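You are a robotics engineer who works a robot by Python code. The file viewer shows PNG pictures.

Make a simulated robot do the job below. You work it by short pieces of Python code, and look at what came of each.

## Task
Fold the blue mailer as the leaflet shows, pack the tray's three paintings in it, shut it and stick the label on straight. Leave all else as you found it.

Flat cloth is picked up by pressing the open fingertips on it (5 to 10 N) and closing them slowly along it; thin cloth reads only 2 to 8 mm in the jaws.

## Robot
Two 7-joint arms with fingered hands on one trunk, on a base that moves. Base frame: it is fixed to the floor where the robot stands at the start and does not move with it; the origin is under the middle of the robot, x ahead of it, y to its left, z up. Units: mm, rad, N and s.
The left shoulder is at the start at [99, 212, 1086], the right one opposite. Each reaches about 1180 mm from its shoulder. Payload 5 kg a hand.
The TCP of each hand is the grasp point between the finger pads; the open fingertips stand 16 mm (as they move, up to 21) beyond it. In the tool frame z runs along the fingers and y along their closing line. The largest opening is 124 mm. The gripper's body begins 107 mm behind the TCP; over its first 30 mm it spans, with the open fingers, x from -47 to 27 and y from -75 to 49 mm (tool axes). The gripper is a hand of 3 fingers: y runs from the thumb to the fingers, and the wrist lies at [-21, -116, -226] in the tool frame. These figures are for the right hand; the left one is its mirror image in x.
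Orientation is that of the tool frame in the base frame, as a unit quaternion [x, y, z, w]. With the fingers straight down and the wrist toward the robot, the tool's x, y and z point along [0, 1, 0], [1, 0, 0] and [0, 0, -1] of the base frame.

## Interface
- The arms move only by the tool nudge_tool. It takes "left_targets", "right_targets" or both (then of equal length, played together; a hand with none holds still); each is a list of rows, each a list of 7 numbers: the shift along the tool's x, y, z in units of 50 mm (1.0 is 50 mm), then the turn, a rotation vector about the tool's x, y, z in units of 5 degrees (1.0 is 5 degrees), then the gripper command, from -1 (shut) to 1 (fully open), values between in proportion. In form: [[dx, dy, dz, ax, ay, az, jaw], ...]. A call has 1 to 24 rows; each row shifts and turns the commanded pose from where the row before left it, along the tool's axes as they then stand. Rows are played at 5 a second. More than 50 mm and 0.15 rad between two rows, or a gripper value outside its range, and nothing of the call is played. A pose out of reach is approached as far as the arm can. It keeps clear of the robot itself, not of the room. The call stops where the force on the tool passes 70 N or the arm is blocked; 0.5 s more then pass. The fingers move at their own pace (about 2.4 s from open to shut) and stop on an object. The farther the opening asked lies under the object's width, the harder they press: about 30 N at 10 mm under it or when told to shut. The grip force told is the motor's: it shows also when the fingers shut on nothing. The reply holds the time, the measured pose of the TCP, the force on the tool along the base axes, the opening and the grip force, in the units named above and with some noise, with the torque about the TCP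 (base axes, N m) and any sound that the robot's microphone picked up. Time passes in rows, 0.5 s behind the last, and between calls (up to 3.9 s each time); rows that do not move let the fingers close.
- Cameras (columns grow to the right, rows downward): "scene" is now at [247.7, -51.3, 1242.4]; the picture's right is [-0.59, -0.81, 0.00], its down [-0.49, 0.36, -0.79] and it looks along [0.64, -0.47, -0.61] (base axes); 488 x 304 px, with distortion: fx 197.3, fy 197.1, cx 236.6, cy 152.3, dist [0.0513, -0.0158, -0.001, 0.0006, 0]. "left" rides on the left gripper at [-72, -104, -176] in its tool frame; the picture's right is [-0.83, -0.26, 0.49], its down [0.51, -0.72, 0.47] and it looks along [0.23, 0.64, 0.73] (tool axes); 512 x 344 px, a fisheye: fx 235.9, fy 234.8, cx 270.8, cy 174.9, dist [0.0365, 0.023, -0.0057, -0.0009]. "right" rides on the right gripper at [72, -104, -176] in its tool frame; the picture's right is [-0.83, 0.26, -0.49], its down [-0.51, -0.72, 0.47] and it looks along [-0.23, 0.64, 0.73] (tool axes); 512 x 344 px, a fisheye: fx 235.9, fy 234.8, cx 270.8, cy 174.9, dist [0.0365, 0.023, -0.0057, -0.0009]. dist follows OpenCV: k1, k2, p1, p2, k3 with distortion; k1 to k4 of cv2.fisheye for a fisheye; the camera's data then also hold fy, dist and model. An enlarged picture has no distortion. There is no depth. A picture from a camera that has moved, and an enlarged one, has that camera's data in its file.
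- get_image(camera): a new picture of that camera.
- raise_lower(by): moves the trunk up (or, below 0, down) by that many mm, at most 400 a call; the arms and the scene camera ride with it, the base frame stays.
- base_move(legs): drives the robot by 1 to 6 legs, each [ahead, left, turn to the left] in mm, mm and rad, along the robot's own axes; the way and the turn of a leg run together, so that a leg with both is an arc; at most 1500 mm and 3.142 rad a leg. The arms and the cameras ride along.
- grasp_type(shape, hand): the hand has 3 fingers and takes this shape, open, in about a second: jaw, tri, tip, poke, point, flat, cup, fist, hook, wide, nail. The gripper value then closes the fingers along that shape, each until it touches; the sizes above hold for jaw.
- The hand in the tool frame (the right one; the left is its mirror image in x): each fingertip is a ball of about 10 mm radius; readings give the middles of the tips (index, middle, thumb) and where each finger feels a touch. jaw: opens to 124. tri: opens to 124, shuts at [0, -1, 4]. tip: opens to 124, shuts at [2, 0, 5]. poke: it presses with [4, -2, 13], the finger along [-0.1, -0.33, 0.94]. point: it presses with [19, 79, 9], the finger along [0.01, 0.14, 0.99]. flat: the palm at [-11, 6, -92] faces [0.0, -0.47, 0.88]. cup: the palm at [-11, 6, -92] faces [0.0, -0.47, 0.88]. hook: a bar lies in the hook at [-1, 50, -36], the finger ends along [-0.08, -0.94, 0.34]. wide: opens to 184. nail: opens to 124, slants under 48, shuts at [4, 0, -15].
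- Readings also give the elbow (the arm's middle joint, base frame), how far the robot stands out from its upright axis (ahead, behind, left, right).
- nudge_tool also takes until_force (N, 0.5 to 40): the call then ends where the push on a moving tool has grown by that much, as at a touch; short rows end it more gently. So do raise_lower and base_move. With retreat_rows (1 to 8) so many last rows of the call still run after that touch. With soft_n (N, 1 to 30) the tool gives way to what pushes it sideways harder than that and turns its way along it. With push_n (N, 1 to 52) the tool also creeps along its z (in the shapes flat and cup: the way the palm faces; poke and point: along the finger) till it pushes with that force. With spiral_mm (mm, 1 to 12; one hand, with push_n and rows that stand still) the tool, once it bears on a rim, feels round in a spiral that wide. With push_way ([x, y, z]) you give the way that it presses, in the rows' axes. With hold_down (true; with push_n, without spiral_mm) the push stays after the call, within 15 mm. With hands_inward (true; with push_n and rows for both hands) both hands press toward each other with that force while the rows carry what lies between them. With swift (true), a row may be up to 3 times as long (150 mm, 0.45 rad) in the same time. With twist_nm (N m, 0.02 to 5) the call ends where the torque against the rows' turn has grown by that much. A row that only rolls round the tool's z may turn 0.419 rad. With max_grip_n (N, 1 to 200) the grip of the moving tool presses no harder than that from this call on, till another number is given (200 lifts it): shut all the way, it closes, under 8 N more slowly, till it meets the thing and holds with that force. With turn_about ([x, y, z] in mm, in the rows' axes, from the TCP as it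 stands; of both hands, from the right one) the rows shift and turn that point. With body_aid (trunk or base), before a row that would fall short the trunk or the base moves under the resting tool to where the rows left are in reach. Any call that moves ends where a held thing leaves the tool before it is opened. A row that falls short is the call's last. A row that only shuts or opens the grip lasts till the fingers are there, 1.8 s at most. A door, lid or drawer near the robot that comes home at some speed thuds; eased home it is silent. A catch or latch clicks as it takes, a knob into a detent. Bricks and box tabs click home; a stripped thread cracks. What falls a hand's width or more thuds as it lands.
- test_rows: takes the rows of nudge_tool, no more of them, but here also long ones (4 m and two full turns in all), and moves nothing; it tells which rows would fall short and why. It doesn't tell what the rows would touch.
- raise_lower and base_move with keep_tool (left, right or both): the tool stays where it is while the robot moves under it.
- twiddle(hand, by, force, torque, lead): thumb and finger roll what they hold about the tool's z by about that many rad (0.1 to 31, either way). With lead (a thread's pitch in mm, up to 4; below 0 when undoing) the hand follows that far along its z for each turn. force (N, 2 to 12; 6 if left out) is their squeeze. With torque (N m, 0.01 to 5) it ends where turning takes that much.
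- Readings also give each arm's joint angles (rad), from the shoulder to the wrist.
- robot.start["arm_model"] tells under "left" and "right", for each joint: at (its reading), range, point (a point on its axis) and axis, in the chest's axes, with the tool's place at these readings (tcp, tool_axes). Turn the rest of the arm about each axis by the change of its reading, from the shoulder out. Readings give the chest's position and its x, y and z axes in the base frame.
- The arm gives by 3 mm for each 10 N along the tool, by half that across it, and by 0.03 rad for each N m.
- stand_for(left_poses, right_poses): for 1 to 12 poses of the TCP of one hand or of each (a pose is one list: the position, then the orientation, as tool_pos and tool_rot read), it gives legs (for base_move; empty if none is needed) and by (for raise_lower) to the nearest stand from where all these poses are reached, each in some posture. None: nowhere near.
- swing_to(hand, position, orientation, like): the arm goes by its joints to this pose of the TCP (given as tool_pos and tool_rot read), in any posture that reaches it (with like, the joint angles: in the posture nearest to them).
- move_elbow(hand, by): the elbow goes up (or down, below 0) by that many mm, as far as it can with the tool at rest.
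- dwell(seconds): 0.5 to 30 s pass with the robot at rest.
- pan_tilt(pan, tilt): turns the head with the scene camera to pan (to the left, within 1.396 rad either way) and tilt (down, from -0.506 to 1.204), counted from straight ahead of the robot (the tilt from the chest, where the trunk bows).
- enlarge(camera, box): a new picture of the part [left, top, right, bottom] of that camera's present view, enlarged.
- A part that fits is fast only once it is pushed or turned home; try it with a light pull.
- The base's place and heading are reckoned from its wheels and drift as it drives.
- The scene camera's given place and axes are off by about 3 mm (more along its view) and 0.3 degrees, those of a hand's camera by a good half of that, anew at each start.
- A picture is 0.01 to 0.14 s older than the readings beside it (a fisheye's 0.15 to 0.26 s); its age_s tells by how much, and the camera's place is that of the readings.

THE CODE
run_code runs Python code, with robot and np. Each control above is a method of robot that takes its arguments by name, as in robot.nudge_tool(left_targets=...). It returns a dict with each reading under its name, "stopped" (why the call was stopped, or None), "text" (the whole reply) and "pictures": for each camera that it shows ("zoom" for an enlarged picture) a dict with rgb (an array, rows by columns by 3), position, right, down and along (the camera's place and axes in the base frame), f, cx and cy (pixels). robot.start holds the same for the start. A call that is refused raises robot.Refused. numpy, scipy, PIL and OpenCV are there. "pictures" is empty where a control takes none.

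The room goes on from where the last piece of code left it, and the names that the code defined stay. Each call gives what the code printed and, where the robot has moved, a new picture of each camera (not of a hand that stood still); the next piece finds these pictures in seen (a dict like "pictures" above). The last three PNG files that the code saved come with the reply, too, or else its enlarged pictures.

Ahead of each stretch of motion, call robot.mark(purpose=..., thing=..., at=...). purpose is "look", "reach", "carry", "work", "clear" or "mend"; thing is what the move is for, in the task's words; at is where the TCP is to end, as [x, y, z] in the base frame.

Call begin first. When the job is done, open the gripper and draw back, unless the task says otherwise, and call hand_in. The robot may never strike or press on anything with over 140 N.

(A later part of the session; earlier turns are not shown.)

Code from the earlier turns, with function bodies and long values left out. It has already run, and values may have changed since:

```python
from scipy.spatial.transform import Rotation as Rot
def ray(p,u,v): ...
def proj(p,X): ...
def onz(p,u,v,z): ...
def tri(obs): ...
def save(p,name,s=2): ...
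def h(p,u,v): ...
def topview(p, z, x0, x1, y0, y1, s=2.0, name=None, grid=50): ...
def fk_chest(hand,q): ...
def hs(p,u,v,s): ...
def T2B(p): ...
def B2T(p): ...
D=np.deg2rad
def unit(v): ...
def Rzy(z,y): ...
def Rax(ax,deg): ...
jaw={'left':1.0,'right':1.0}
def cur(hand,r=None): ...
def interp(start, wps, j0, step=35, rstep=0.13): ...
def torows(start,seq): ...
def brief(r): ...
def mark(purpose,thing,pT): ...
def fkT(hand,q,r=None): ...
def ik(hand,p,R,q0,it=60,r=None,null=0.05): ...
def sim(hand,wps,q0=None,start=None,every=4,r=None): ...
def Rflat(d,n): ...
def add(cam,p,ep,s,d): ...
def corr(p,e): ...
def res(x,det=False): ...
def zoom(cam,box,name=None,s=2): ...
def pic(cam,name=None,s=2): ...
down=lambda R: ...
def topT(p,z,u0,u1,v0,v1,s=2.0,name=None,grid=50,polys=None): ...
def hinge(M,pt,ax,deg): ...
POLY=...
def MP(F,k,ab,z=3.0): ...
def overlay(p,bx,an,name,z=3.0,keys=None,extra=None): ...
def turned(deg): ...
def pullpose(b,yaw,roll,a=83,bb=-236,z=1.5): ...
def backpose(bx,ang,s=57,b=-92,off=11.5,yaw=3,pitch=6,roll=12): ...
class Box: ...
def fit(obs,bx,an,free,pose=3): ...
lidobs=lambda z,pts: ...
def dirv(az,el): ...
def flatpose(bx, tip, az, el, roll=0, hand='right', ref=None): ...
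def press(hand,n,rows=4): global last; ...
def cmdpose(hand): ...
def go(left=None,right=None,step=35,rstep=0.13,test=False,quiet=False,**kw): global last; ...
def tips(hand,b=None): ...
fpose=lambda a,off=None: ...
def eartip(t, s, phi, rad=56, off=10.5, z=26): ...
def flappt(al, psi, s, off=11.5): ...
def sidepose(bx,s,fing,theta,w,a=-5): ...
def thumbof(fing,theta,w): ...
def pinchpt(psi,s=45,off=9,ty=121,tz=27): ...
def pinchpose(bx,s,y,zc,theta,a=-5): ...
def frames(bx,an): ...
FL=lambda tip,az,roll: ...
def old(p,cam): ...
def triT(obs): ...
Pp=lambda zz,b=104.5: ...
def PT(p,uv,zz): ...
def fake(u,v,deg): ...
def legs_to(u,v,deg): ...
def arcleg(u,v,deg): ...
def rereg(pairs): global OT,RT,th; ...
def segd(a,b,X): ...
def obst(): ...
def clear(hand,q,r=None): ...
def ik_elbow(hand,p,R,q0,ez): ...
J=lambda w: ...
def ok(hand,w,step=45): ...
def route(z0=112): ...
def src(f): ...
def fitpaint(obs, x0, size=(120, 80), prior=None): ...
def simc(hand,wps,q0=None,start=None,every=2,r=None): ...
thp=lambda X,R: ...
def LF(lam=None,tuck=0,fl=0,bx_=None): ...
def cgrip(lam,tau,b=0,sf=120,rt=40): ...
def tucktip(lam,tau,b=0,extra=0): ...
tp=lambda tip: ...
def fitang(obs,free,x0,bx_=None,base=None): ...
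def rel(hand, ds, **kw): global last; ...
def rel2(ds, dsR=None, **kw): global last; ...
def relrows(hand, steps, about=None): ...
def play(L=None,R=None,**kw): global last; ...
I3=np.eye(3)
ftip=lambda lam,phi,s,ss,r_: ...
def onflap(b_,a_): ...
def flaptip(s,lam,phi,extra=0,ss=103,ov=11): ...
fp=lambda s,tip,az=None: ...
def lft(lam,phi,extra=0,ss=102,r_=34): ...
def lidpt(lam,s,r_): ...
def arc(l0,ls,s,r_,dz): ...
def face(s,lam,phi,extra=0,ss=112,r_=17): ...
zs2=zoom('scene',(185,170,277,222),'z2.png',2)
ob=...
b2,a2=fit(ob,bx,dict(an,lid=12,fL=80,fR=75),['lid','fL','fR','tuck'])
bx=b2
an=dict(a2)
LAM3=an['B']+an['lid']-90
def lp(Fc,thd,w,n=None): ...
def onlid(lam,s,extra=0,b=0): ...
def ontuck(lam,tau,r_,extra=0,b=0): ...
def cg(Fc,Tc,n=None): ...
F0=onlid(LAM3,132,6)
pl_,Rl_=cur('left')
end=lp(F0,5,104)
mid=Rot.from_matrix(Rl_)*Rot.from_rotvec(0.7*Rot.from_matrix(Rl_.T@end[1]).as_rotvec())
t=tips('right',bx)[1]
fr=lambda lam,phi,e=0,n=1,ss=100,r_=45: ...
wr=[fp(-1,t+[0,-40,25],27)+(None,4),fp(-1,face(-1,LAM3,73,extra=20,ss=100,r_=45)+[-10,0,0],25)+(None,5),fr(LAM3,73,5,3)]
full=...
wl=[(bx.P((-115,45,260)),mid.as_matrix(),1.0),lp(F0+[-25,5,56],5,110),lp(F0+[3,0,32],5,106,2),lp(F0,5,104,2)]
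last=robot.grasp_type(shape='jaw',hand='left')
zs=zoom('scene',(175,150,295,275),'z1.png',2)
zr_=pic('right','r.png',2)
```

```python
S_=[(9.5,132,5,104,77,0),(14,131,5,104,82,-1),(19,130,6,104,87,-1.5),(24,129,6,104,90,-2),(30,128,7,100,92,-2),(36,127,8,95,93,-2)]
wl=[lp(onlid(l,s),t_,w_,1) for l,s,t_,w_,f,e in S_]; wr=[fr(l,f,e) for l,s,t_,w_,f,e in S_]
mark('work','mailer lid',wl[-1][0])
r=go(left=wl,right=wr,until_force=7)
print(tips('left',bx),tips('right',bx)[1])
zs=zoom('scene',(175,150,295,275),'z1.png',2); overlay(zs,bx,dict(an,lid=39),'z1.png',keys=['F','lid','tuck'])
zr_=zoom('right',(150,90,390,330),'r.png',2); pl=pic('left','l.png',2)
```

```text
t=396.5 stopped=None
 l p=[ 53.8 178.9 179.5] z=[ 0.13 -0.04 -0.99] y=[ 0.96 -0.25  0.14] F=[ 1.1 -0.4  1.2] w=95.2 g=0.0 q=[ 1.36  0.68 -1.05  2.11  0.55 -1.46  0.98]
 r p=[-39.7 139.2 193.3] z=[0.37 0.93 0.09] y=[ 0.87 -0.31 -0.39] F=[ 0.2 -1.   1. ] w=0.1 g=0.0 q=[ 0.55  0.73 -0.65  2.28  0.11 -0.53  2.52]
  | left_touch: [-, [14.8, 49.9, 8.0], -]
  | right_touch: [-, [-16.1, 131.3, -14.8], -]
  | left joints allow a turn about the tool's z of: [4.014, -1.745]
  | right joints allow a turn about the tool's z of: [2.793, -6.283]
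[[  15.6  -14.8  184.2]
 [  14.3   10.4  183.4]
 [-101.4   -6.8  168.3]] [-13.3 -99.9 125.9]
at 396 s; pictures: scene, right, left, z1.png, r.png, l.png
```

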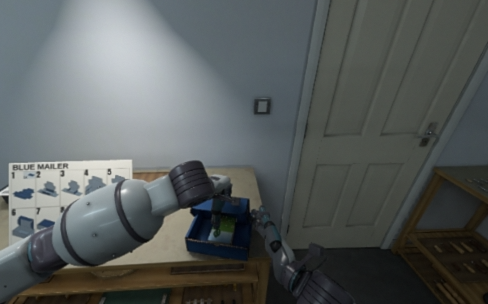

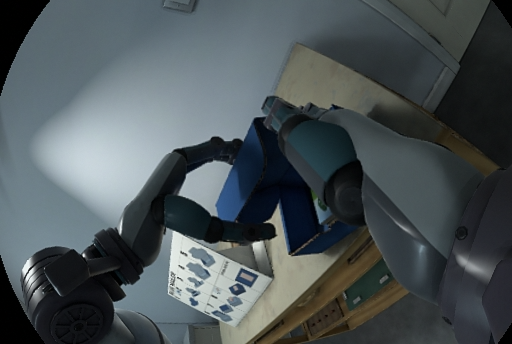

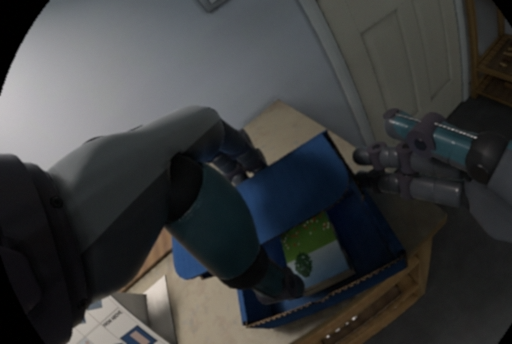

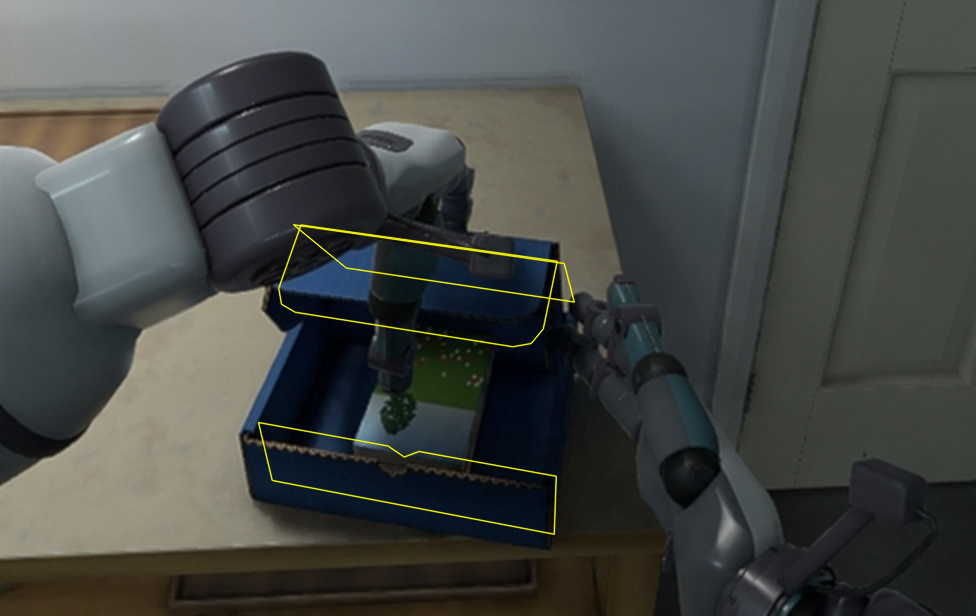

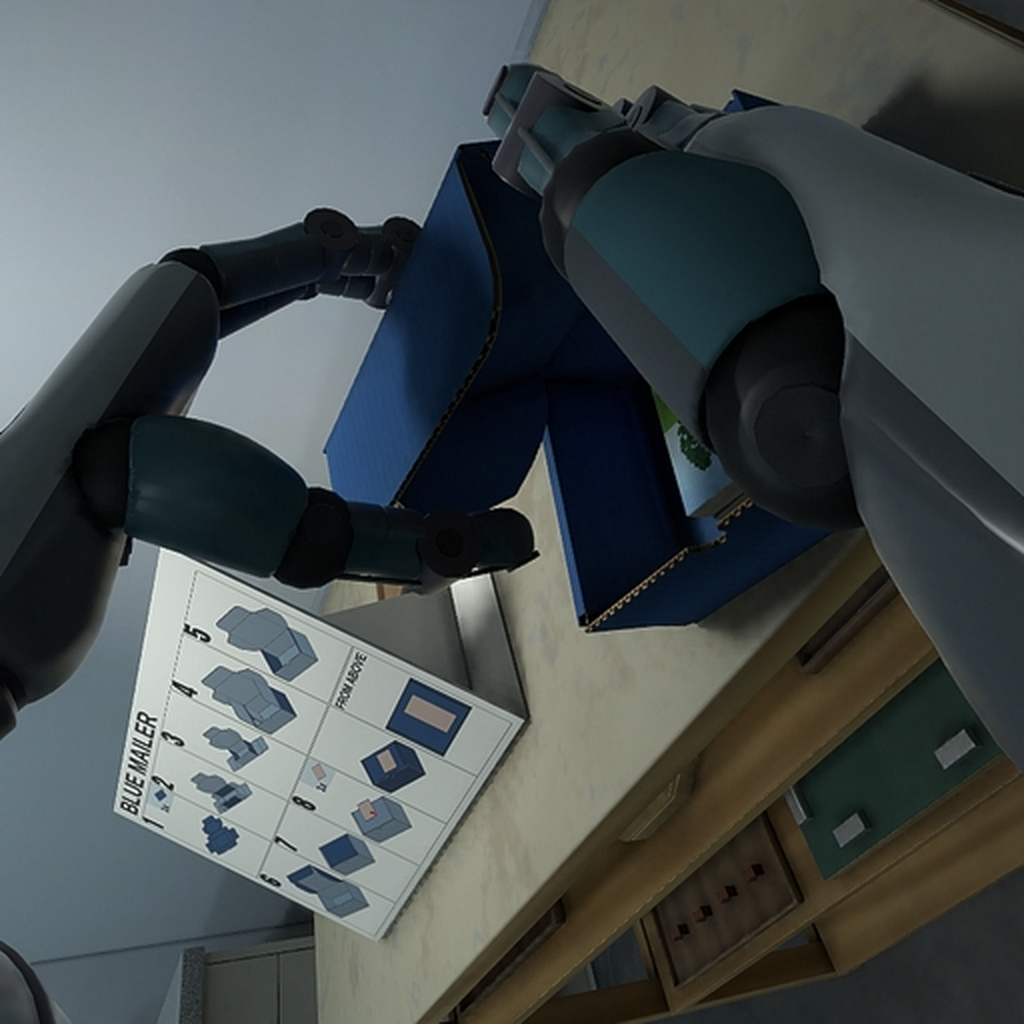

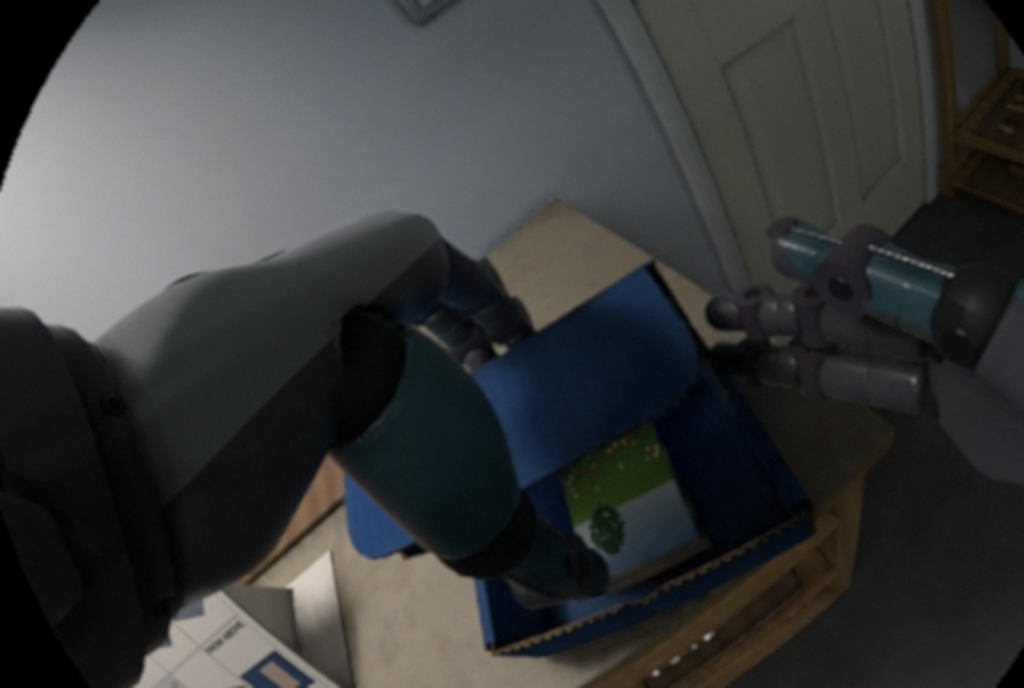

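```python
zs2=zoom('scene',(180,190,272,250),'z2.png',2)
zA=zoom('scene',(185,203,215,223),'z1.png',2)
zr2_=zoom('right',(240,170,310,240),'z3.png',2)
```

```text
at 396 s; pictures: z2.png, z1.png, z3.png
```

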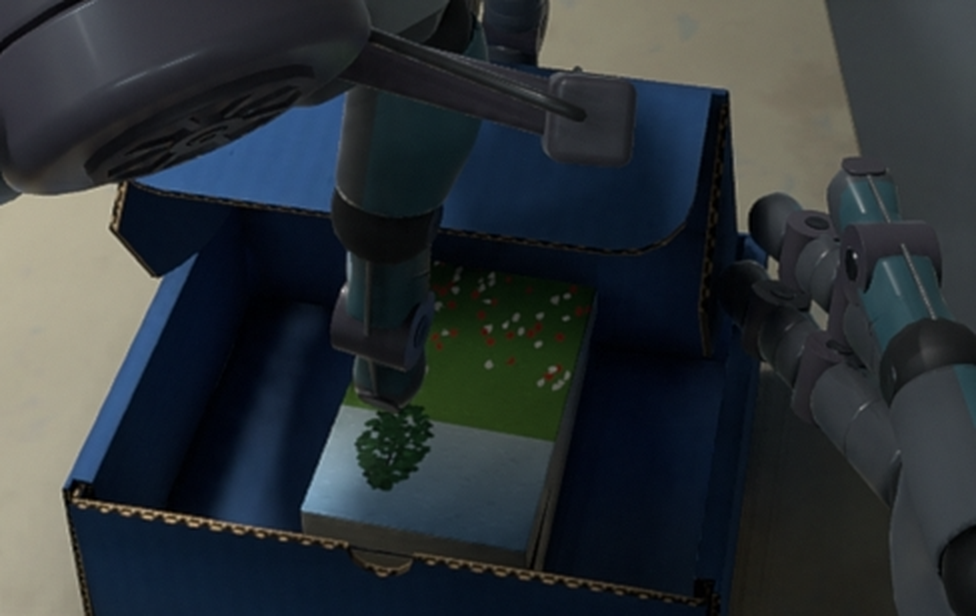

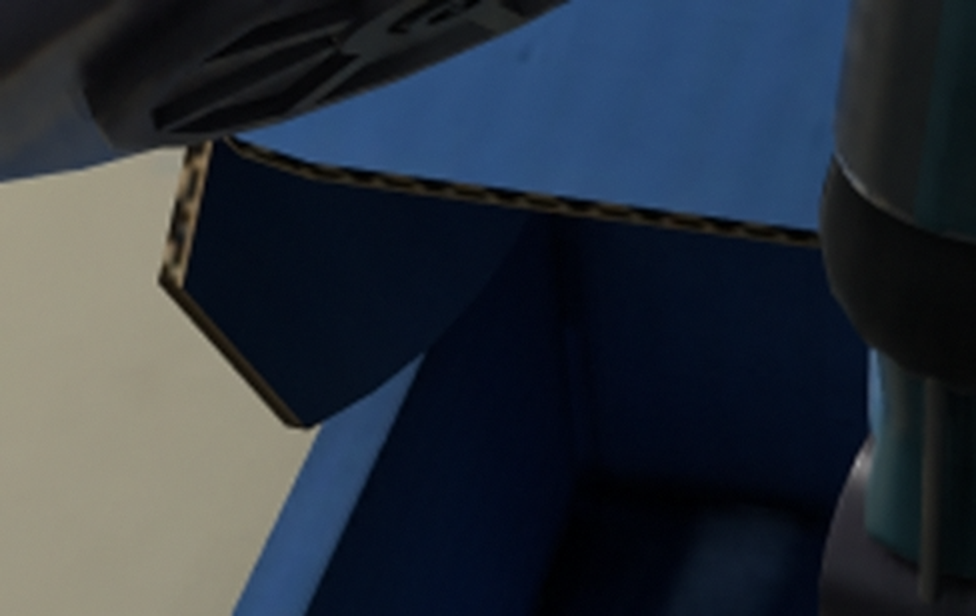

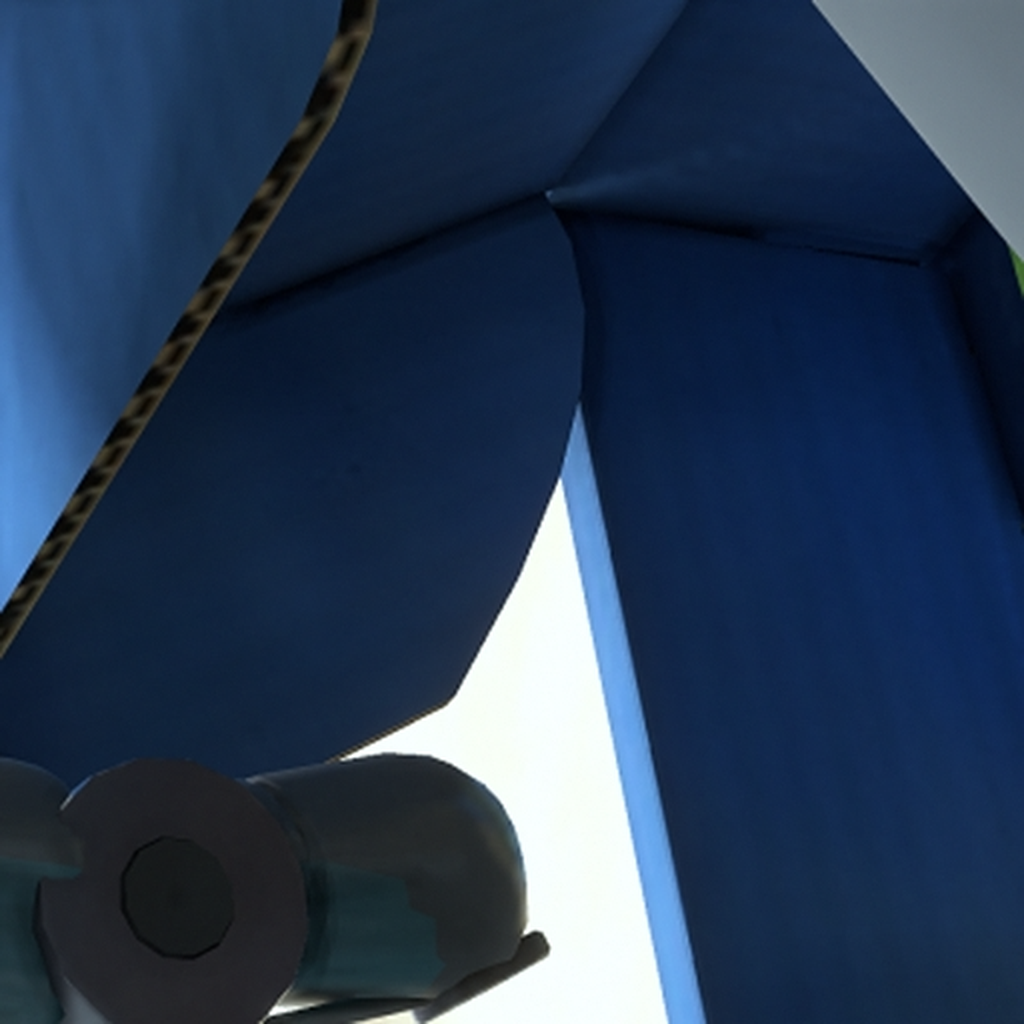

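```python
ob=[(zs2,(114,229),'fL',(268,158.5)),(zs2,(703,314),'fR',(268,-158.5)),(zs2,(155,277),'fL',(212,158.5)),(zs2,(707,356),'fR',(212,-158.5)),(zs2,(728,91),'lid',(295,-98.5),0),(zs2,(628,252),'tuck',(360,-73)),(zs2,(166,195),'tuck',(360,73)),
(zs,(253,498),'base',(-78,109),0),(zs,(550,547),'base',(-78,-109),0),(zs,(240,433),'base',(-79,109),72),(zs2,(63,488),'base',(-79,109),72),(zs2,(748,234),'base',(78,-108),74),(zr_,(459,144),'lid',(295,-98.5),0),(zr_,(324,448),'lid',(295,98.5),0),(zr_,(587,631),'base',(-82,105),72)]
b2,a2=fit(ob,bx,dict(an,lid=33,fL=84,fR=88),['lid','fL','fR','tuck']); onflap(b2,a2)
F=frames(b2,a2)
for X in tips('left'): print(np.round((np.linalg.inv(F['lid'])@np.r_[X,1])[:3]-[147,0,0],1))
print(np.round([b2.P(x) for x in [(-77,109,0),(-77,-109,0),(77,109,0),(77,-109,0)]]))
print(np.round([b2.inv(MP(F,'fL',ab,0)) for ab in POLY['fL']],1))
```

```text
box 86.8 183.3 -12.64 [] {'lid': 32.7, 'fL': 84.4, 'fR': 88.3, 'tuck': 67.1} res [ -2.   4.  -1.  -2.   1.  -0.   2.  -5.  -0.   1. -10.   3. -13.   0.  -1.   6.   1.   5.  -1.   5.  -0.   8.  14.  -7.   2. -11.   1.  -6.  -7.  -6.]
left s 123.6 r -21.9 off 118.6
left s 123.1 r -18.7 off 93.6
right s 116.3 r 31.3 off -16.7
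right s 88.7 r 46.4 off -6.9
[123.6 -22.2  -8.8]
[123.1   3.1  -8.1]
[167.6 -10.3 100.4]
[[ 35. 306.   0.]
 [-12.  94.   0.]
 [186. 273.   0.]
 [138.  60.   0.]]
[[ 79.5  98.   73.5]
 [ 63.3  99.6  68.9]
 [ 38.5 101.6  72. ]
 [ 14.7 103.   83.7]
 [ -5.3 104.1  97.7]
 [-33.  104.1 146.3]
 [ 10.2  98.  195.1]]
at 396 s; pictures: none, as the robot has not moved
```

```python
bx=b2; an=dict(a2)
ls=[34,39,44,49]
FL=np.array([3.5,56.5,5.]); print(last['left_fingertips'])
FL=(np.array(last['left_fingertips'][0])+last['left_fingertips'][1])/2
stepsL=[(lidpt(l,123,-10)-lidpt(29.7,123,-10)+bx.R[:,0]*0.3*(l-29.7)+[0,0,-0.1*(l-29.7)],Rax(bx.R[:,1],-(l-29.7)*0.15)) for l in ls]
stepsR=[(lidpt(l,89,46)-lidpt(29.7,89,46)+bx.R[:,0]*0.2*(l-29.7)+bx.R[:,1]*2,I3) for l in ls]
mark('work','mailer lid',cur('left')[0]+stepsL[-1][0])
last=robot.nudge_tool(left_targets=relrows('left',stepsL,FL),right_targets=relrows('right',stepsR),until_force=7); brief(last)
print(tips('left',bx),tips('right',bx)[1])
zs=zoom('scene',(175,150,295,275),'z1.png',2); overlay(zs,bx,dict(an,lid=52),'z1.png',keys=['F','lid','tuck'])
zr_=zoom('right',(150,90,390,330),'r.png',2); overlay(zr_,bx,dict(an,lid=52),'r.png',keys=['F','lid','tuck','fL']); pl=pic('left','l.png',2)
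```

```text
[[-8.9, 59.7, 3.6], [16.3, 58.4, 4.2], [-0.6, -58.4, 3.1]]
t=399.2 stopped=None
 l p=[ 26.8 185.1 149.2] z=[ 0.18 -0.05 -0.98] y=[ 0.95 -0.24  0.19] F=[0.7 0.6 1.5] w=96.1 g=0.0 q=[ 1.28  0.72 -1.08  2.19  0.44 -1.42  1.04]
 r p=[-48.7 142.7 163.4] z=[0.36 0.93 0.09] y=[ 0.87 -0.3  -0.39] F=[-1.1  0.1 -0.1] w=0.1 g=0.1 q=[ 0.48  0.7  -0.65  2.25  0.06 -0.48  2.52]
  | left_touch: [[-8.9, 50.5, 9.7], [16.5, 49.7, 9.6], -]
  | right_touch: [-, [-16.3, 131.0, -16.6], -]
  | left joints allow a turn about the tool's z of: [4.189, -1.745]
  | right joints allow a turn about the tool's z of: [2.793, -6.283]
[[  -1.7  -22.1  154.8]
 [  -1.5    2.9  154.3]
 [-116.7   -9.3  134.5]] [ -12.3 -105.3   95.5]
at 399 s; pictures: scene, right, left, z1.png, r.png, l.png
```

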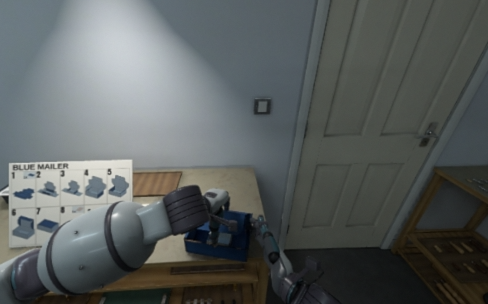

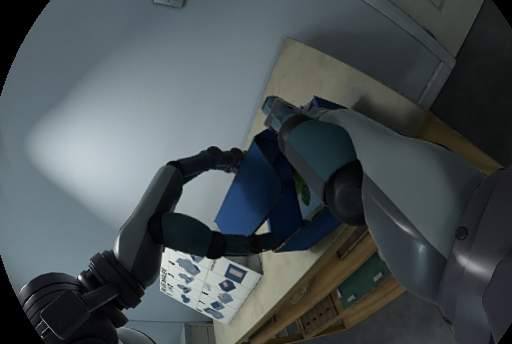

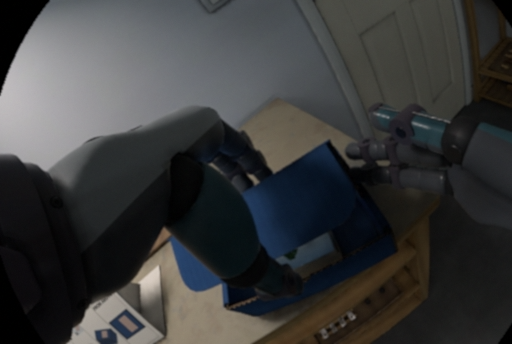

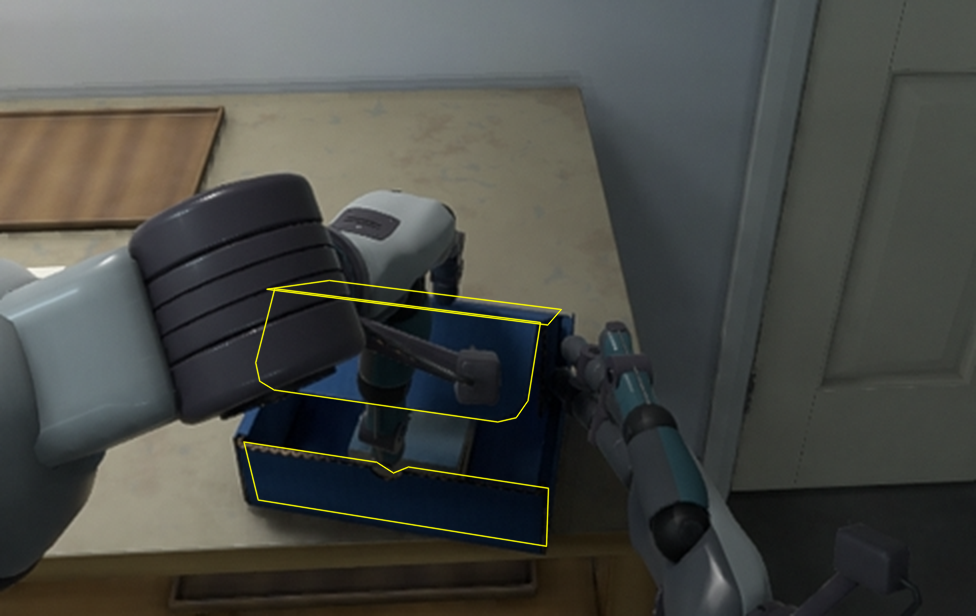

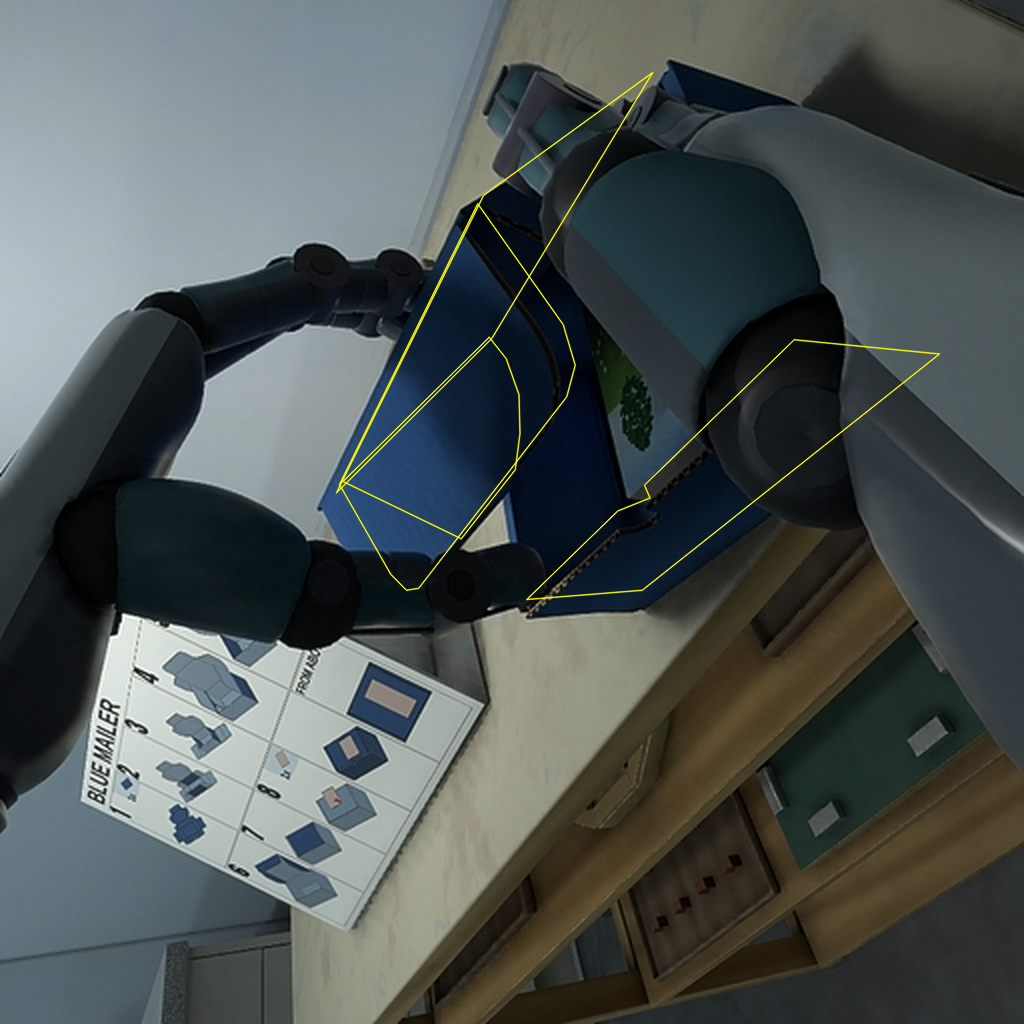

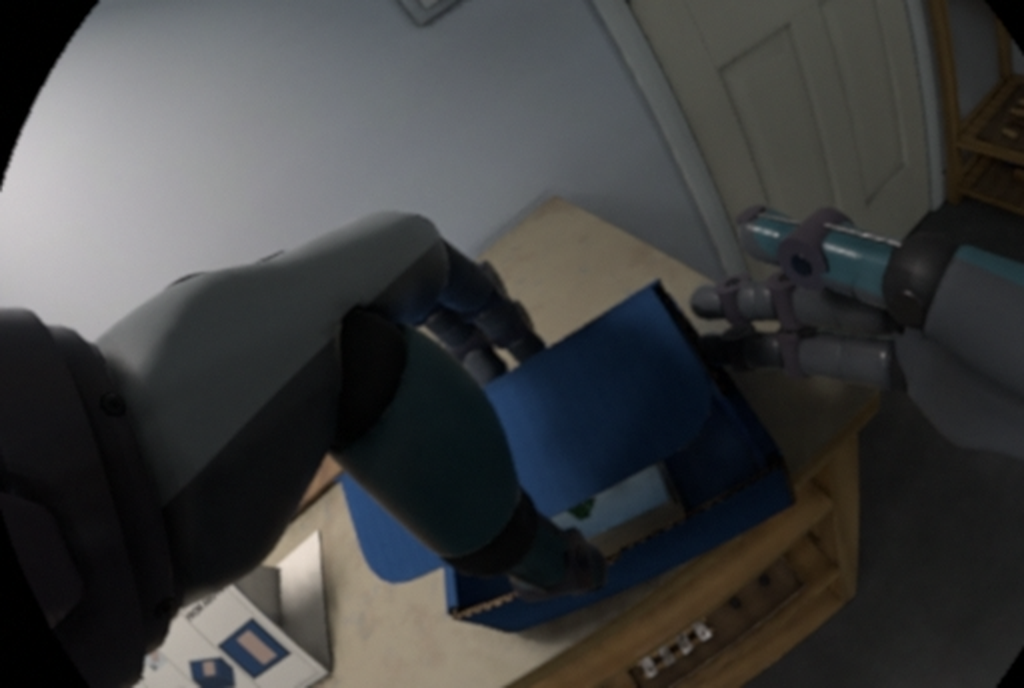

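```python
zs2=zoom('scene',(180,200,272,262),'z2.png',2)
zl=zoom('left',(200,120,420,340),'z1.png',2)
zr2_=zoom('right',(200,120,360,280),'z3.png',2)
```

```text
at 399 s; pictures: z2.png, z1.png, z3.png
```

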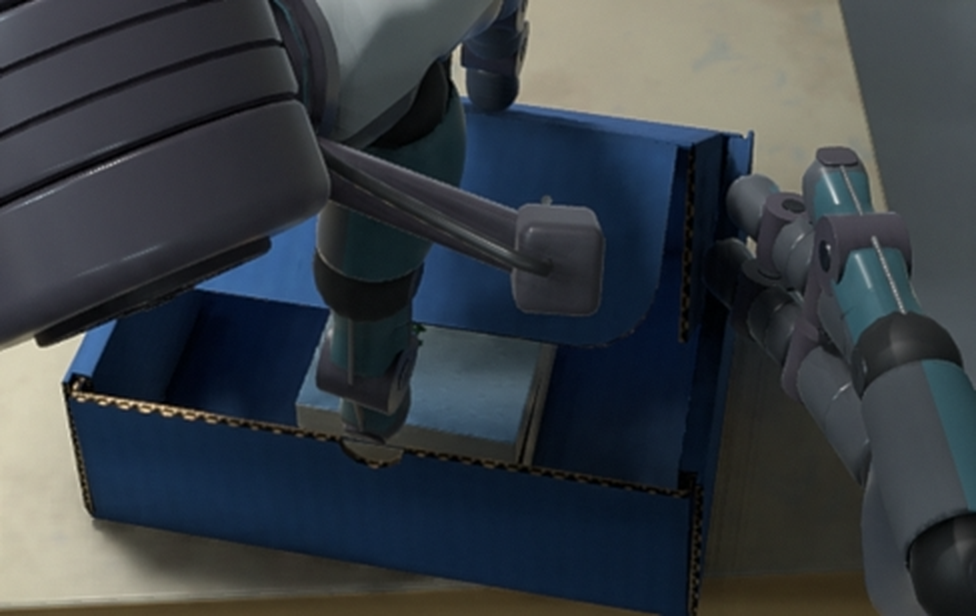

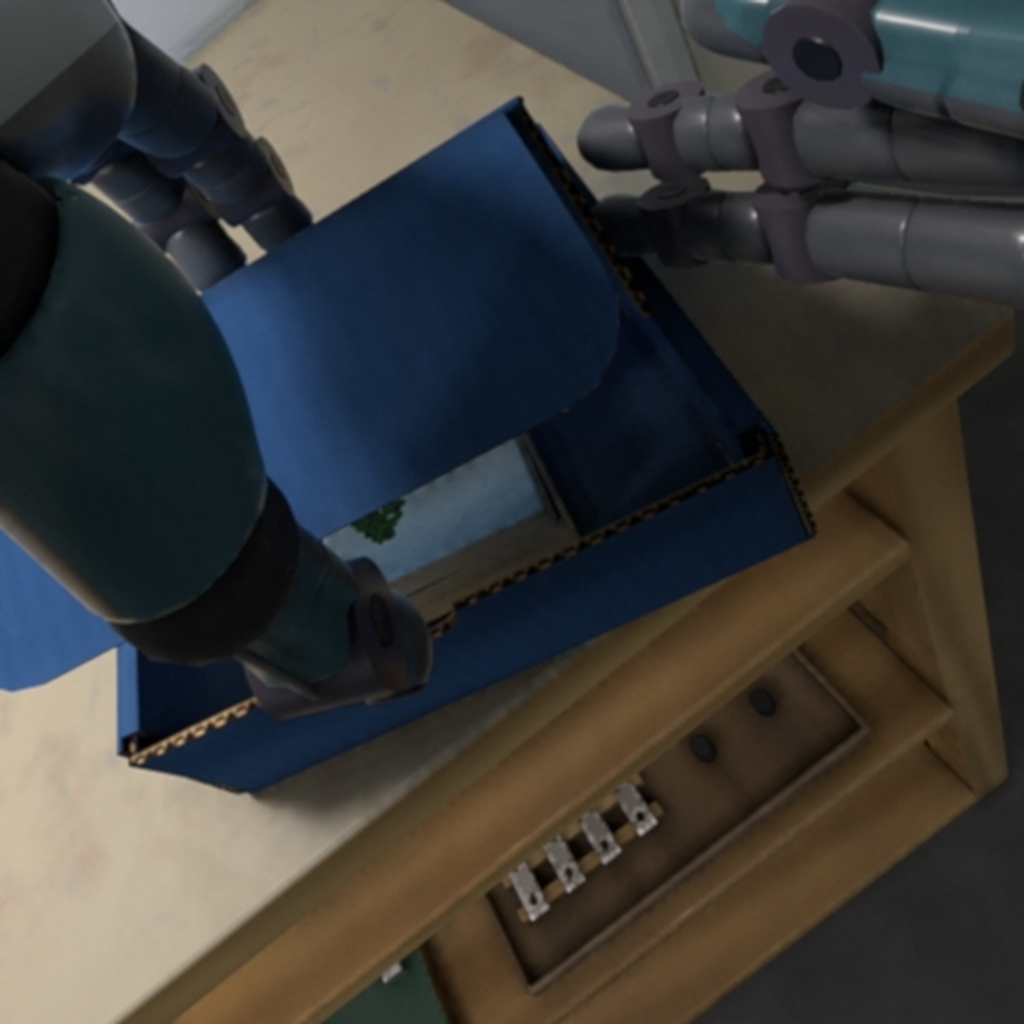

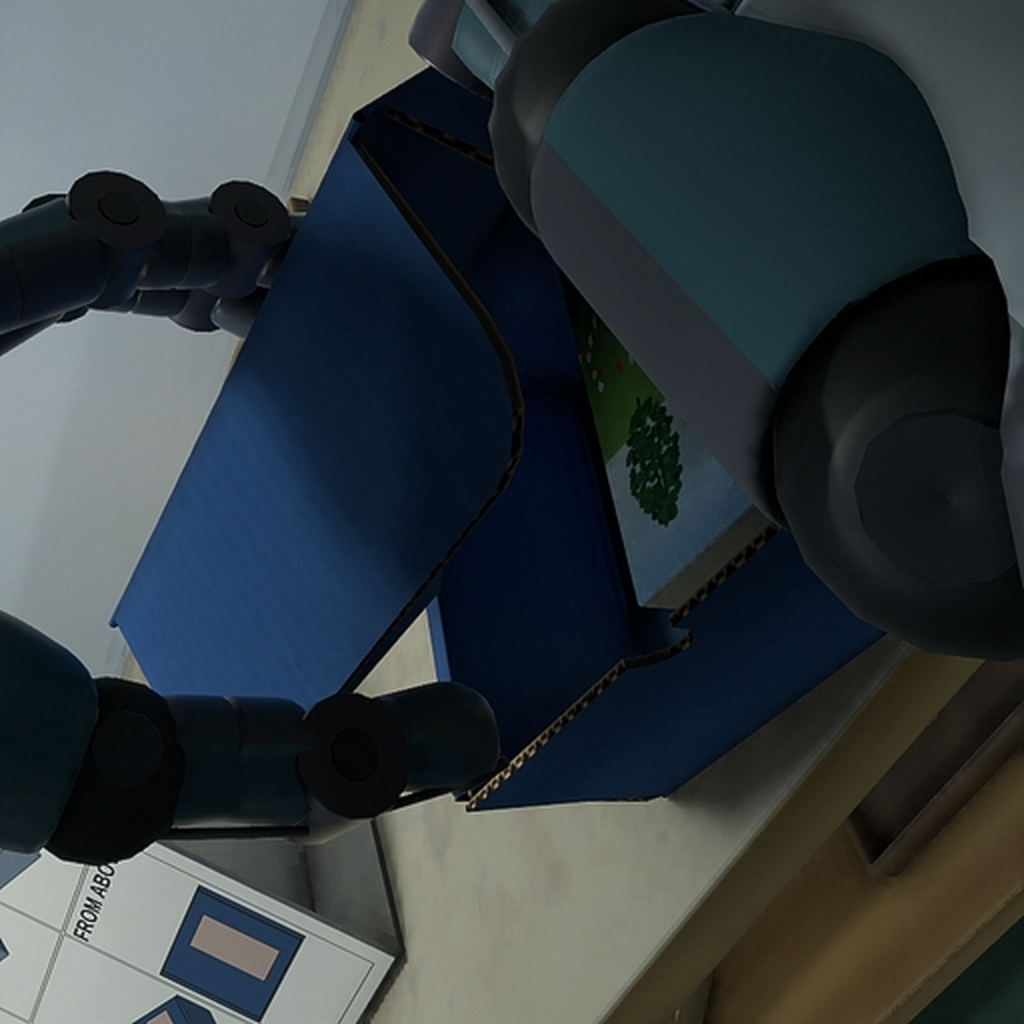

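```python
ob=[(zs2,(93,517),'base',(-78,107),0),(zs,(547,553),'base',(-78,-107),0),(zs2,(70,393),'F',(-146.6,105.5),0),(zs2,(692,494),'F',(-146.6,-105.5),0),(zs2,(753,131),'B',(147,-105.5),0),(zs2,(695,144),'lid',(295,-98.5),0),(zs2,(684,340),'fR',(268,-158.5)),(zs2,(597,345),'tuck',(360,-73),0),
(zl,(521,97),'lid',(295,-98.5),0),(zl,(647,313),'fR',(268,-158.5)),(zl,(131,763),'F',(-146.6,105.5),0),(zl,(772,453),'F',(-146.6,-105.5),0),(zl,(243,792),'base',(-78,107),0),(zl,(812,534),'base',(-78,-107),0),(zl,(570,409),'tuck',(360,-73),0),
(zr2_,(355,116),'lid',(295,-98.5),0),(zr2_,(111,622),'lid',(295,98.5),0),(zr2_,(470,809),'F',(-146.6,105.5),0),(zr2_,(668,797),'base',(-78,107),0),(zr2_,(512,468),'tuck',(360,-73),1.5)]
b2,a2=fit(ob,bx,dict(an,lid=50),['lid','fR','tuck','F','B'])
F=frames(b2,a2)
for X in tips('left'): print(np.round((np.linalg.inv(F['lid'])@np.r_[X,1])[:3]-[147,0,0],1))
print(np.round([b2.P(x) for x in [(-77,109,0),(-77,-109,0),(77,109,0),(77,-109,0)]]))
print('wall top in',np.round(b2.inv(MP(F,'F',(-146.6,0),3)),1),'hinge',np.round(b2.inv(MP(F,'lid',(147,0),1.5)),1),'tuck tip',np.round(b2.inv(MP(F,'tuck',(360,0),0)),1))
```

```text
box 83.9 187.5 -12.75 [] {'lid': 44.1, 'fR': 86.3, 'tuck': 71.8, 'F': 86.5, 'B': 92.3} res [ -0.   6.  -5.   3.  -3.   8.  -6.   3. -15.   4.  -3.   1.  -5.   5. -15.   6.  -1.   1.   5.   3.   3.   3.  -4.  -2.  14.   3.  -3.   2.   8.  -3.   0.
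 -14.   1.  -6.  -5.  -8.  -4.  -9.  -1.  -1.]
[109.2 -25.6  -9.3]
[108.8  -0.5  -9. ]
[178.6 -13.   84.7]
[[ 33. 311.   0.]
 [-15.  98.   0.]
 [183. 277.   0.]
 [135.  64.   0.]]
wall top in [-79.5  -0.   71.4] hinge [73.9 -0.  71.7] tuck tip [-91.4  -0.  144.2]
at 399 s; pictures: none, as the robot has not moved
```

```python
bx=b2; an=dict(a2); an['B']=91.5; an['lid']=a2['lid']+0.8
pc,Rc=cur('left'); Fn=pc+Rc@np.array([4,47.5+9,5]); xl=np.linalg.inv(frames(bx,an)['lid'])@np.r_[Fn,1]; print(xl[:3]-[147,0,0])
EX=-xl[2]-8.5-0.5; BB=-8; SF=110
def cg(Fc,Tc,n=None):
    d=np.array(Fc)-np.array(Tc); L_=np.hypot(d[0],d[2]); return lp(Fc,np.degrees(np.arctan2(d[2],d[0])+1.5/L_),L_-19.5,n)
wl=[lp(onlid(52,SF,EX,BB-2),8,92,2)]+[cg(onlid(l,SF,EX,BB),ontuck(l,t_,r_,e,BB),n) for l,t_,r_,e,n in [(57,71.8,56,6,2),(57.5,76,53,0,1),(58,86,52,-1,2),(58.5,96,51,-2,2),(59,104,50,-3,2)]]
for w_ in wl:
    print(np.round(bx.inv(w_[0])),np.round(w_[1][:,2],2),round((w_[2]+1)*62),np.round(bx.inv(w_[0]+w_[1]@np.array([0,-((w_[2]+1)*31+10.5),3.5]))))
t=tips('right',bx)[1]
wr=[fp(-1,t+[0,-15,3],25)+(None,1),fp(-1,t+[10,-55,15],28)+(None,3)]
go(left=wl,right=wr,test=True)
```

```text
[110.422 -12.432  -7.987]
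[-61. -14. 144.] [ 0.14 -0.03 -0.99] 92 [-117.  -14.  133.]
[-58. -12. 139.] [ 0.11 -0.03 -0.99] 72 [-103.  -12.  130.]
[-55. -12. 135.] [ 0.2  -0.05 -0.98] 65 [-96. -12. 122.]
[-52. -12. 130.] [ 0.31 -0.07 -0.95] 59 [-89. -12. 114.]
[-49. -12. 126.] [ 0.42 -0.1  -0.9 ] 54 [-81. -12. 107.]
[-46. -12. 123.] [ 0.5  -0.11 -0.86] 48 [-74. -12. 102.]
11 rows: every row is in reach
at 399 s; pictures: scene
```

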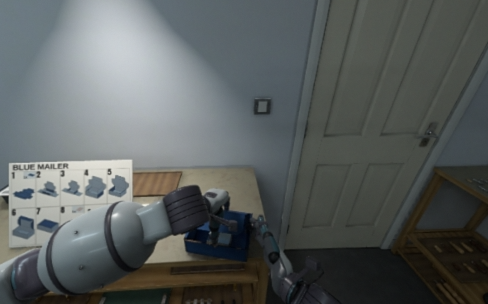

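```python
BB=-11
wl=[lp(onlid(52,SF,EX,BB-1),8,92,2)]+[cg(onlid(l,SF,EX,BB),ontuck(l,t_,r_,e,BB),n) for l,t_,r_,e,n in [(57,71.8,56,6,2),(57.5,76,53,0,1),(58,86,52,-1,2),(58.5,96,51,-2,2),(59,104,50,-3,2)]]
mark('work','mailer tuck flap',wl[-1][0])
r=go(left=wl,right=wr,max_grip_n=12)
print(tips('left',bx),last['left_fingertips'])
zs=zoom('scene',(175,150,295,275),'z1.png',2); overlay(zs,bx,dict(an,lid=57.5,tuck=104),'z1.png',keys=['F','lid','tuck'])
zr2_=zoom('right',(170,110,370,310),'z3.png',2); zl=zoom('left',(200,120,420,340),'z2.png',2)
```

```text
t=401.9 stopped=None
 l p=[ 35.3 184.9 124.7] z=[ 0.5  -0.12 -0.86] y=[ 0.84 -0.19  0.51] F=[ 1.  -0.7  1.7] w=64.1 g=5.0 q=[ 1.11  0.76 -1.14  2.23 -0.1  -1.22  1.22]
 r p=[-55.4  78.4 178. ] z=[0.28 0.96 0.09] y=[ 0.89 -0.23 -0.4 ] F=[ 0.5 -0.1  0. ] w=0.1 g=0.0 q=[ 0.53  0.94 -0.64  2.25  0.23 -0.29  2.54]
  | left_touch: [[-8.4, 35.3, 8.1], [15.7, 35.5, 8.0], [-0.9, -34.7, 10.4]]
  | left joints allow a turn about the tool's z of: [5.236, -2.094]
  | right joints allow a turn about the tool's z of: [2.793, -6.283]
[[ -7.9 -21.5 141.2]
 [ -6.7   1.4 142.8]
 [-79.7 -12.8  99.6]] [[-8.2, 41.9, 5.7], [14.8, 43.7, 4.9], [0.3, -41.1, 4.7]]
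at 402 s; pictures: scene, right, left, z1.png, z3.png, z2.png
```

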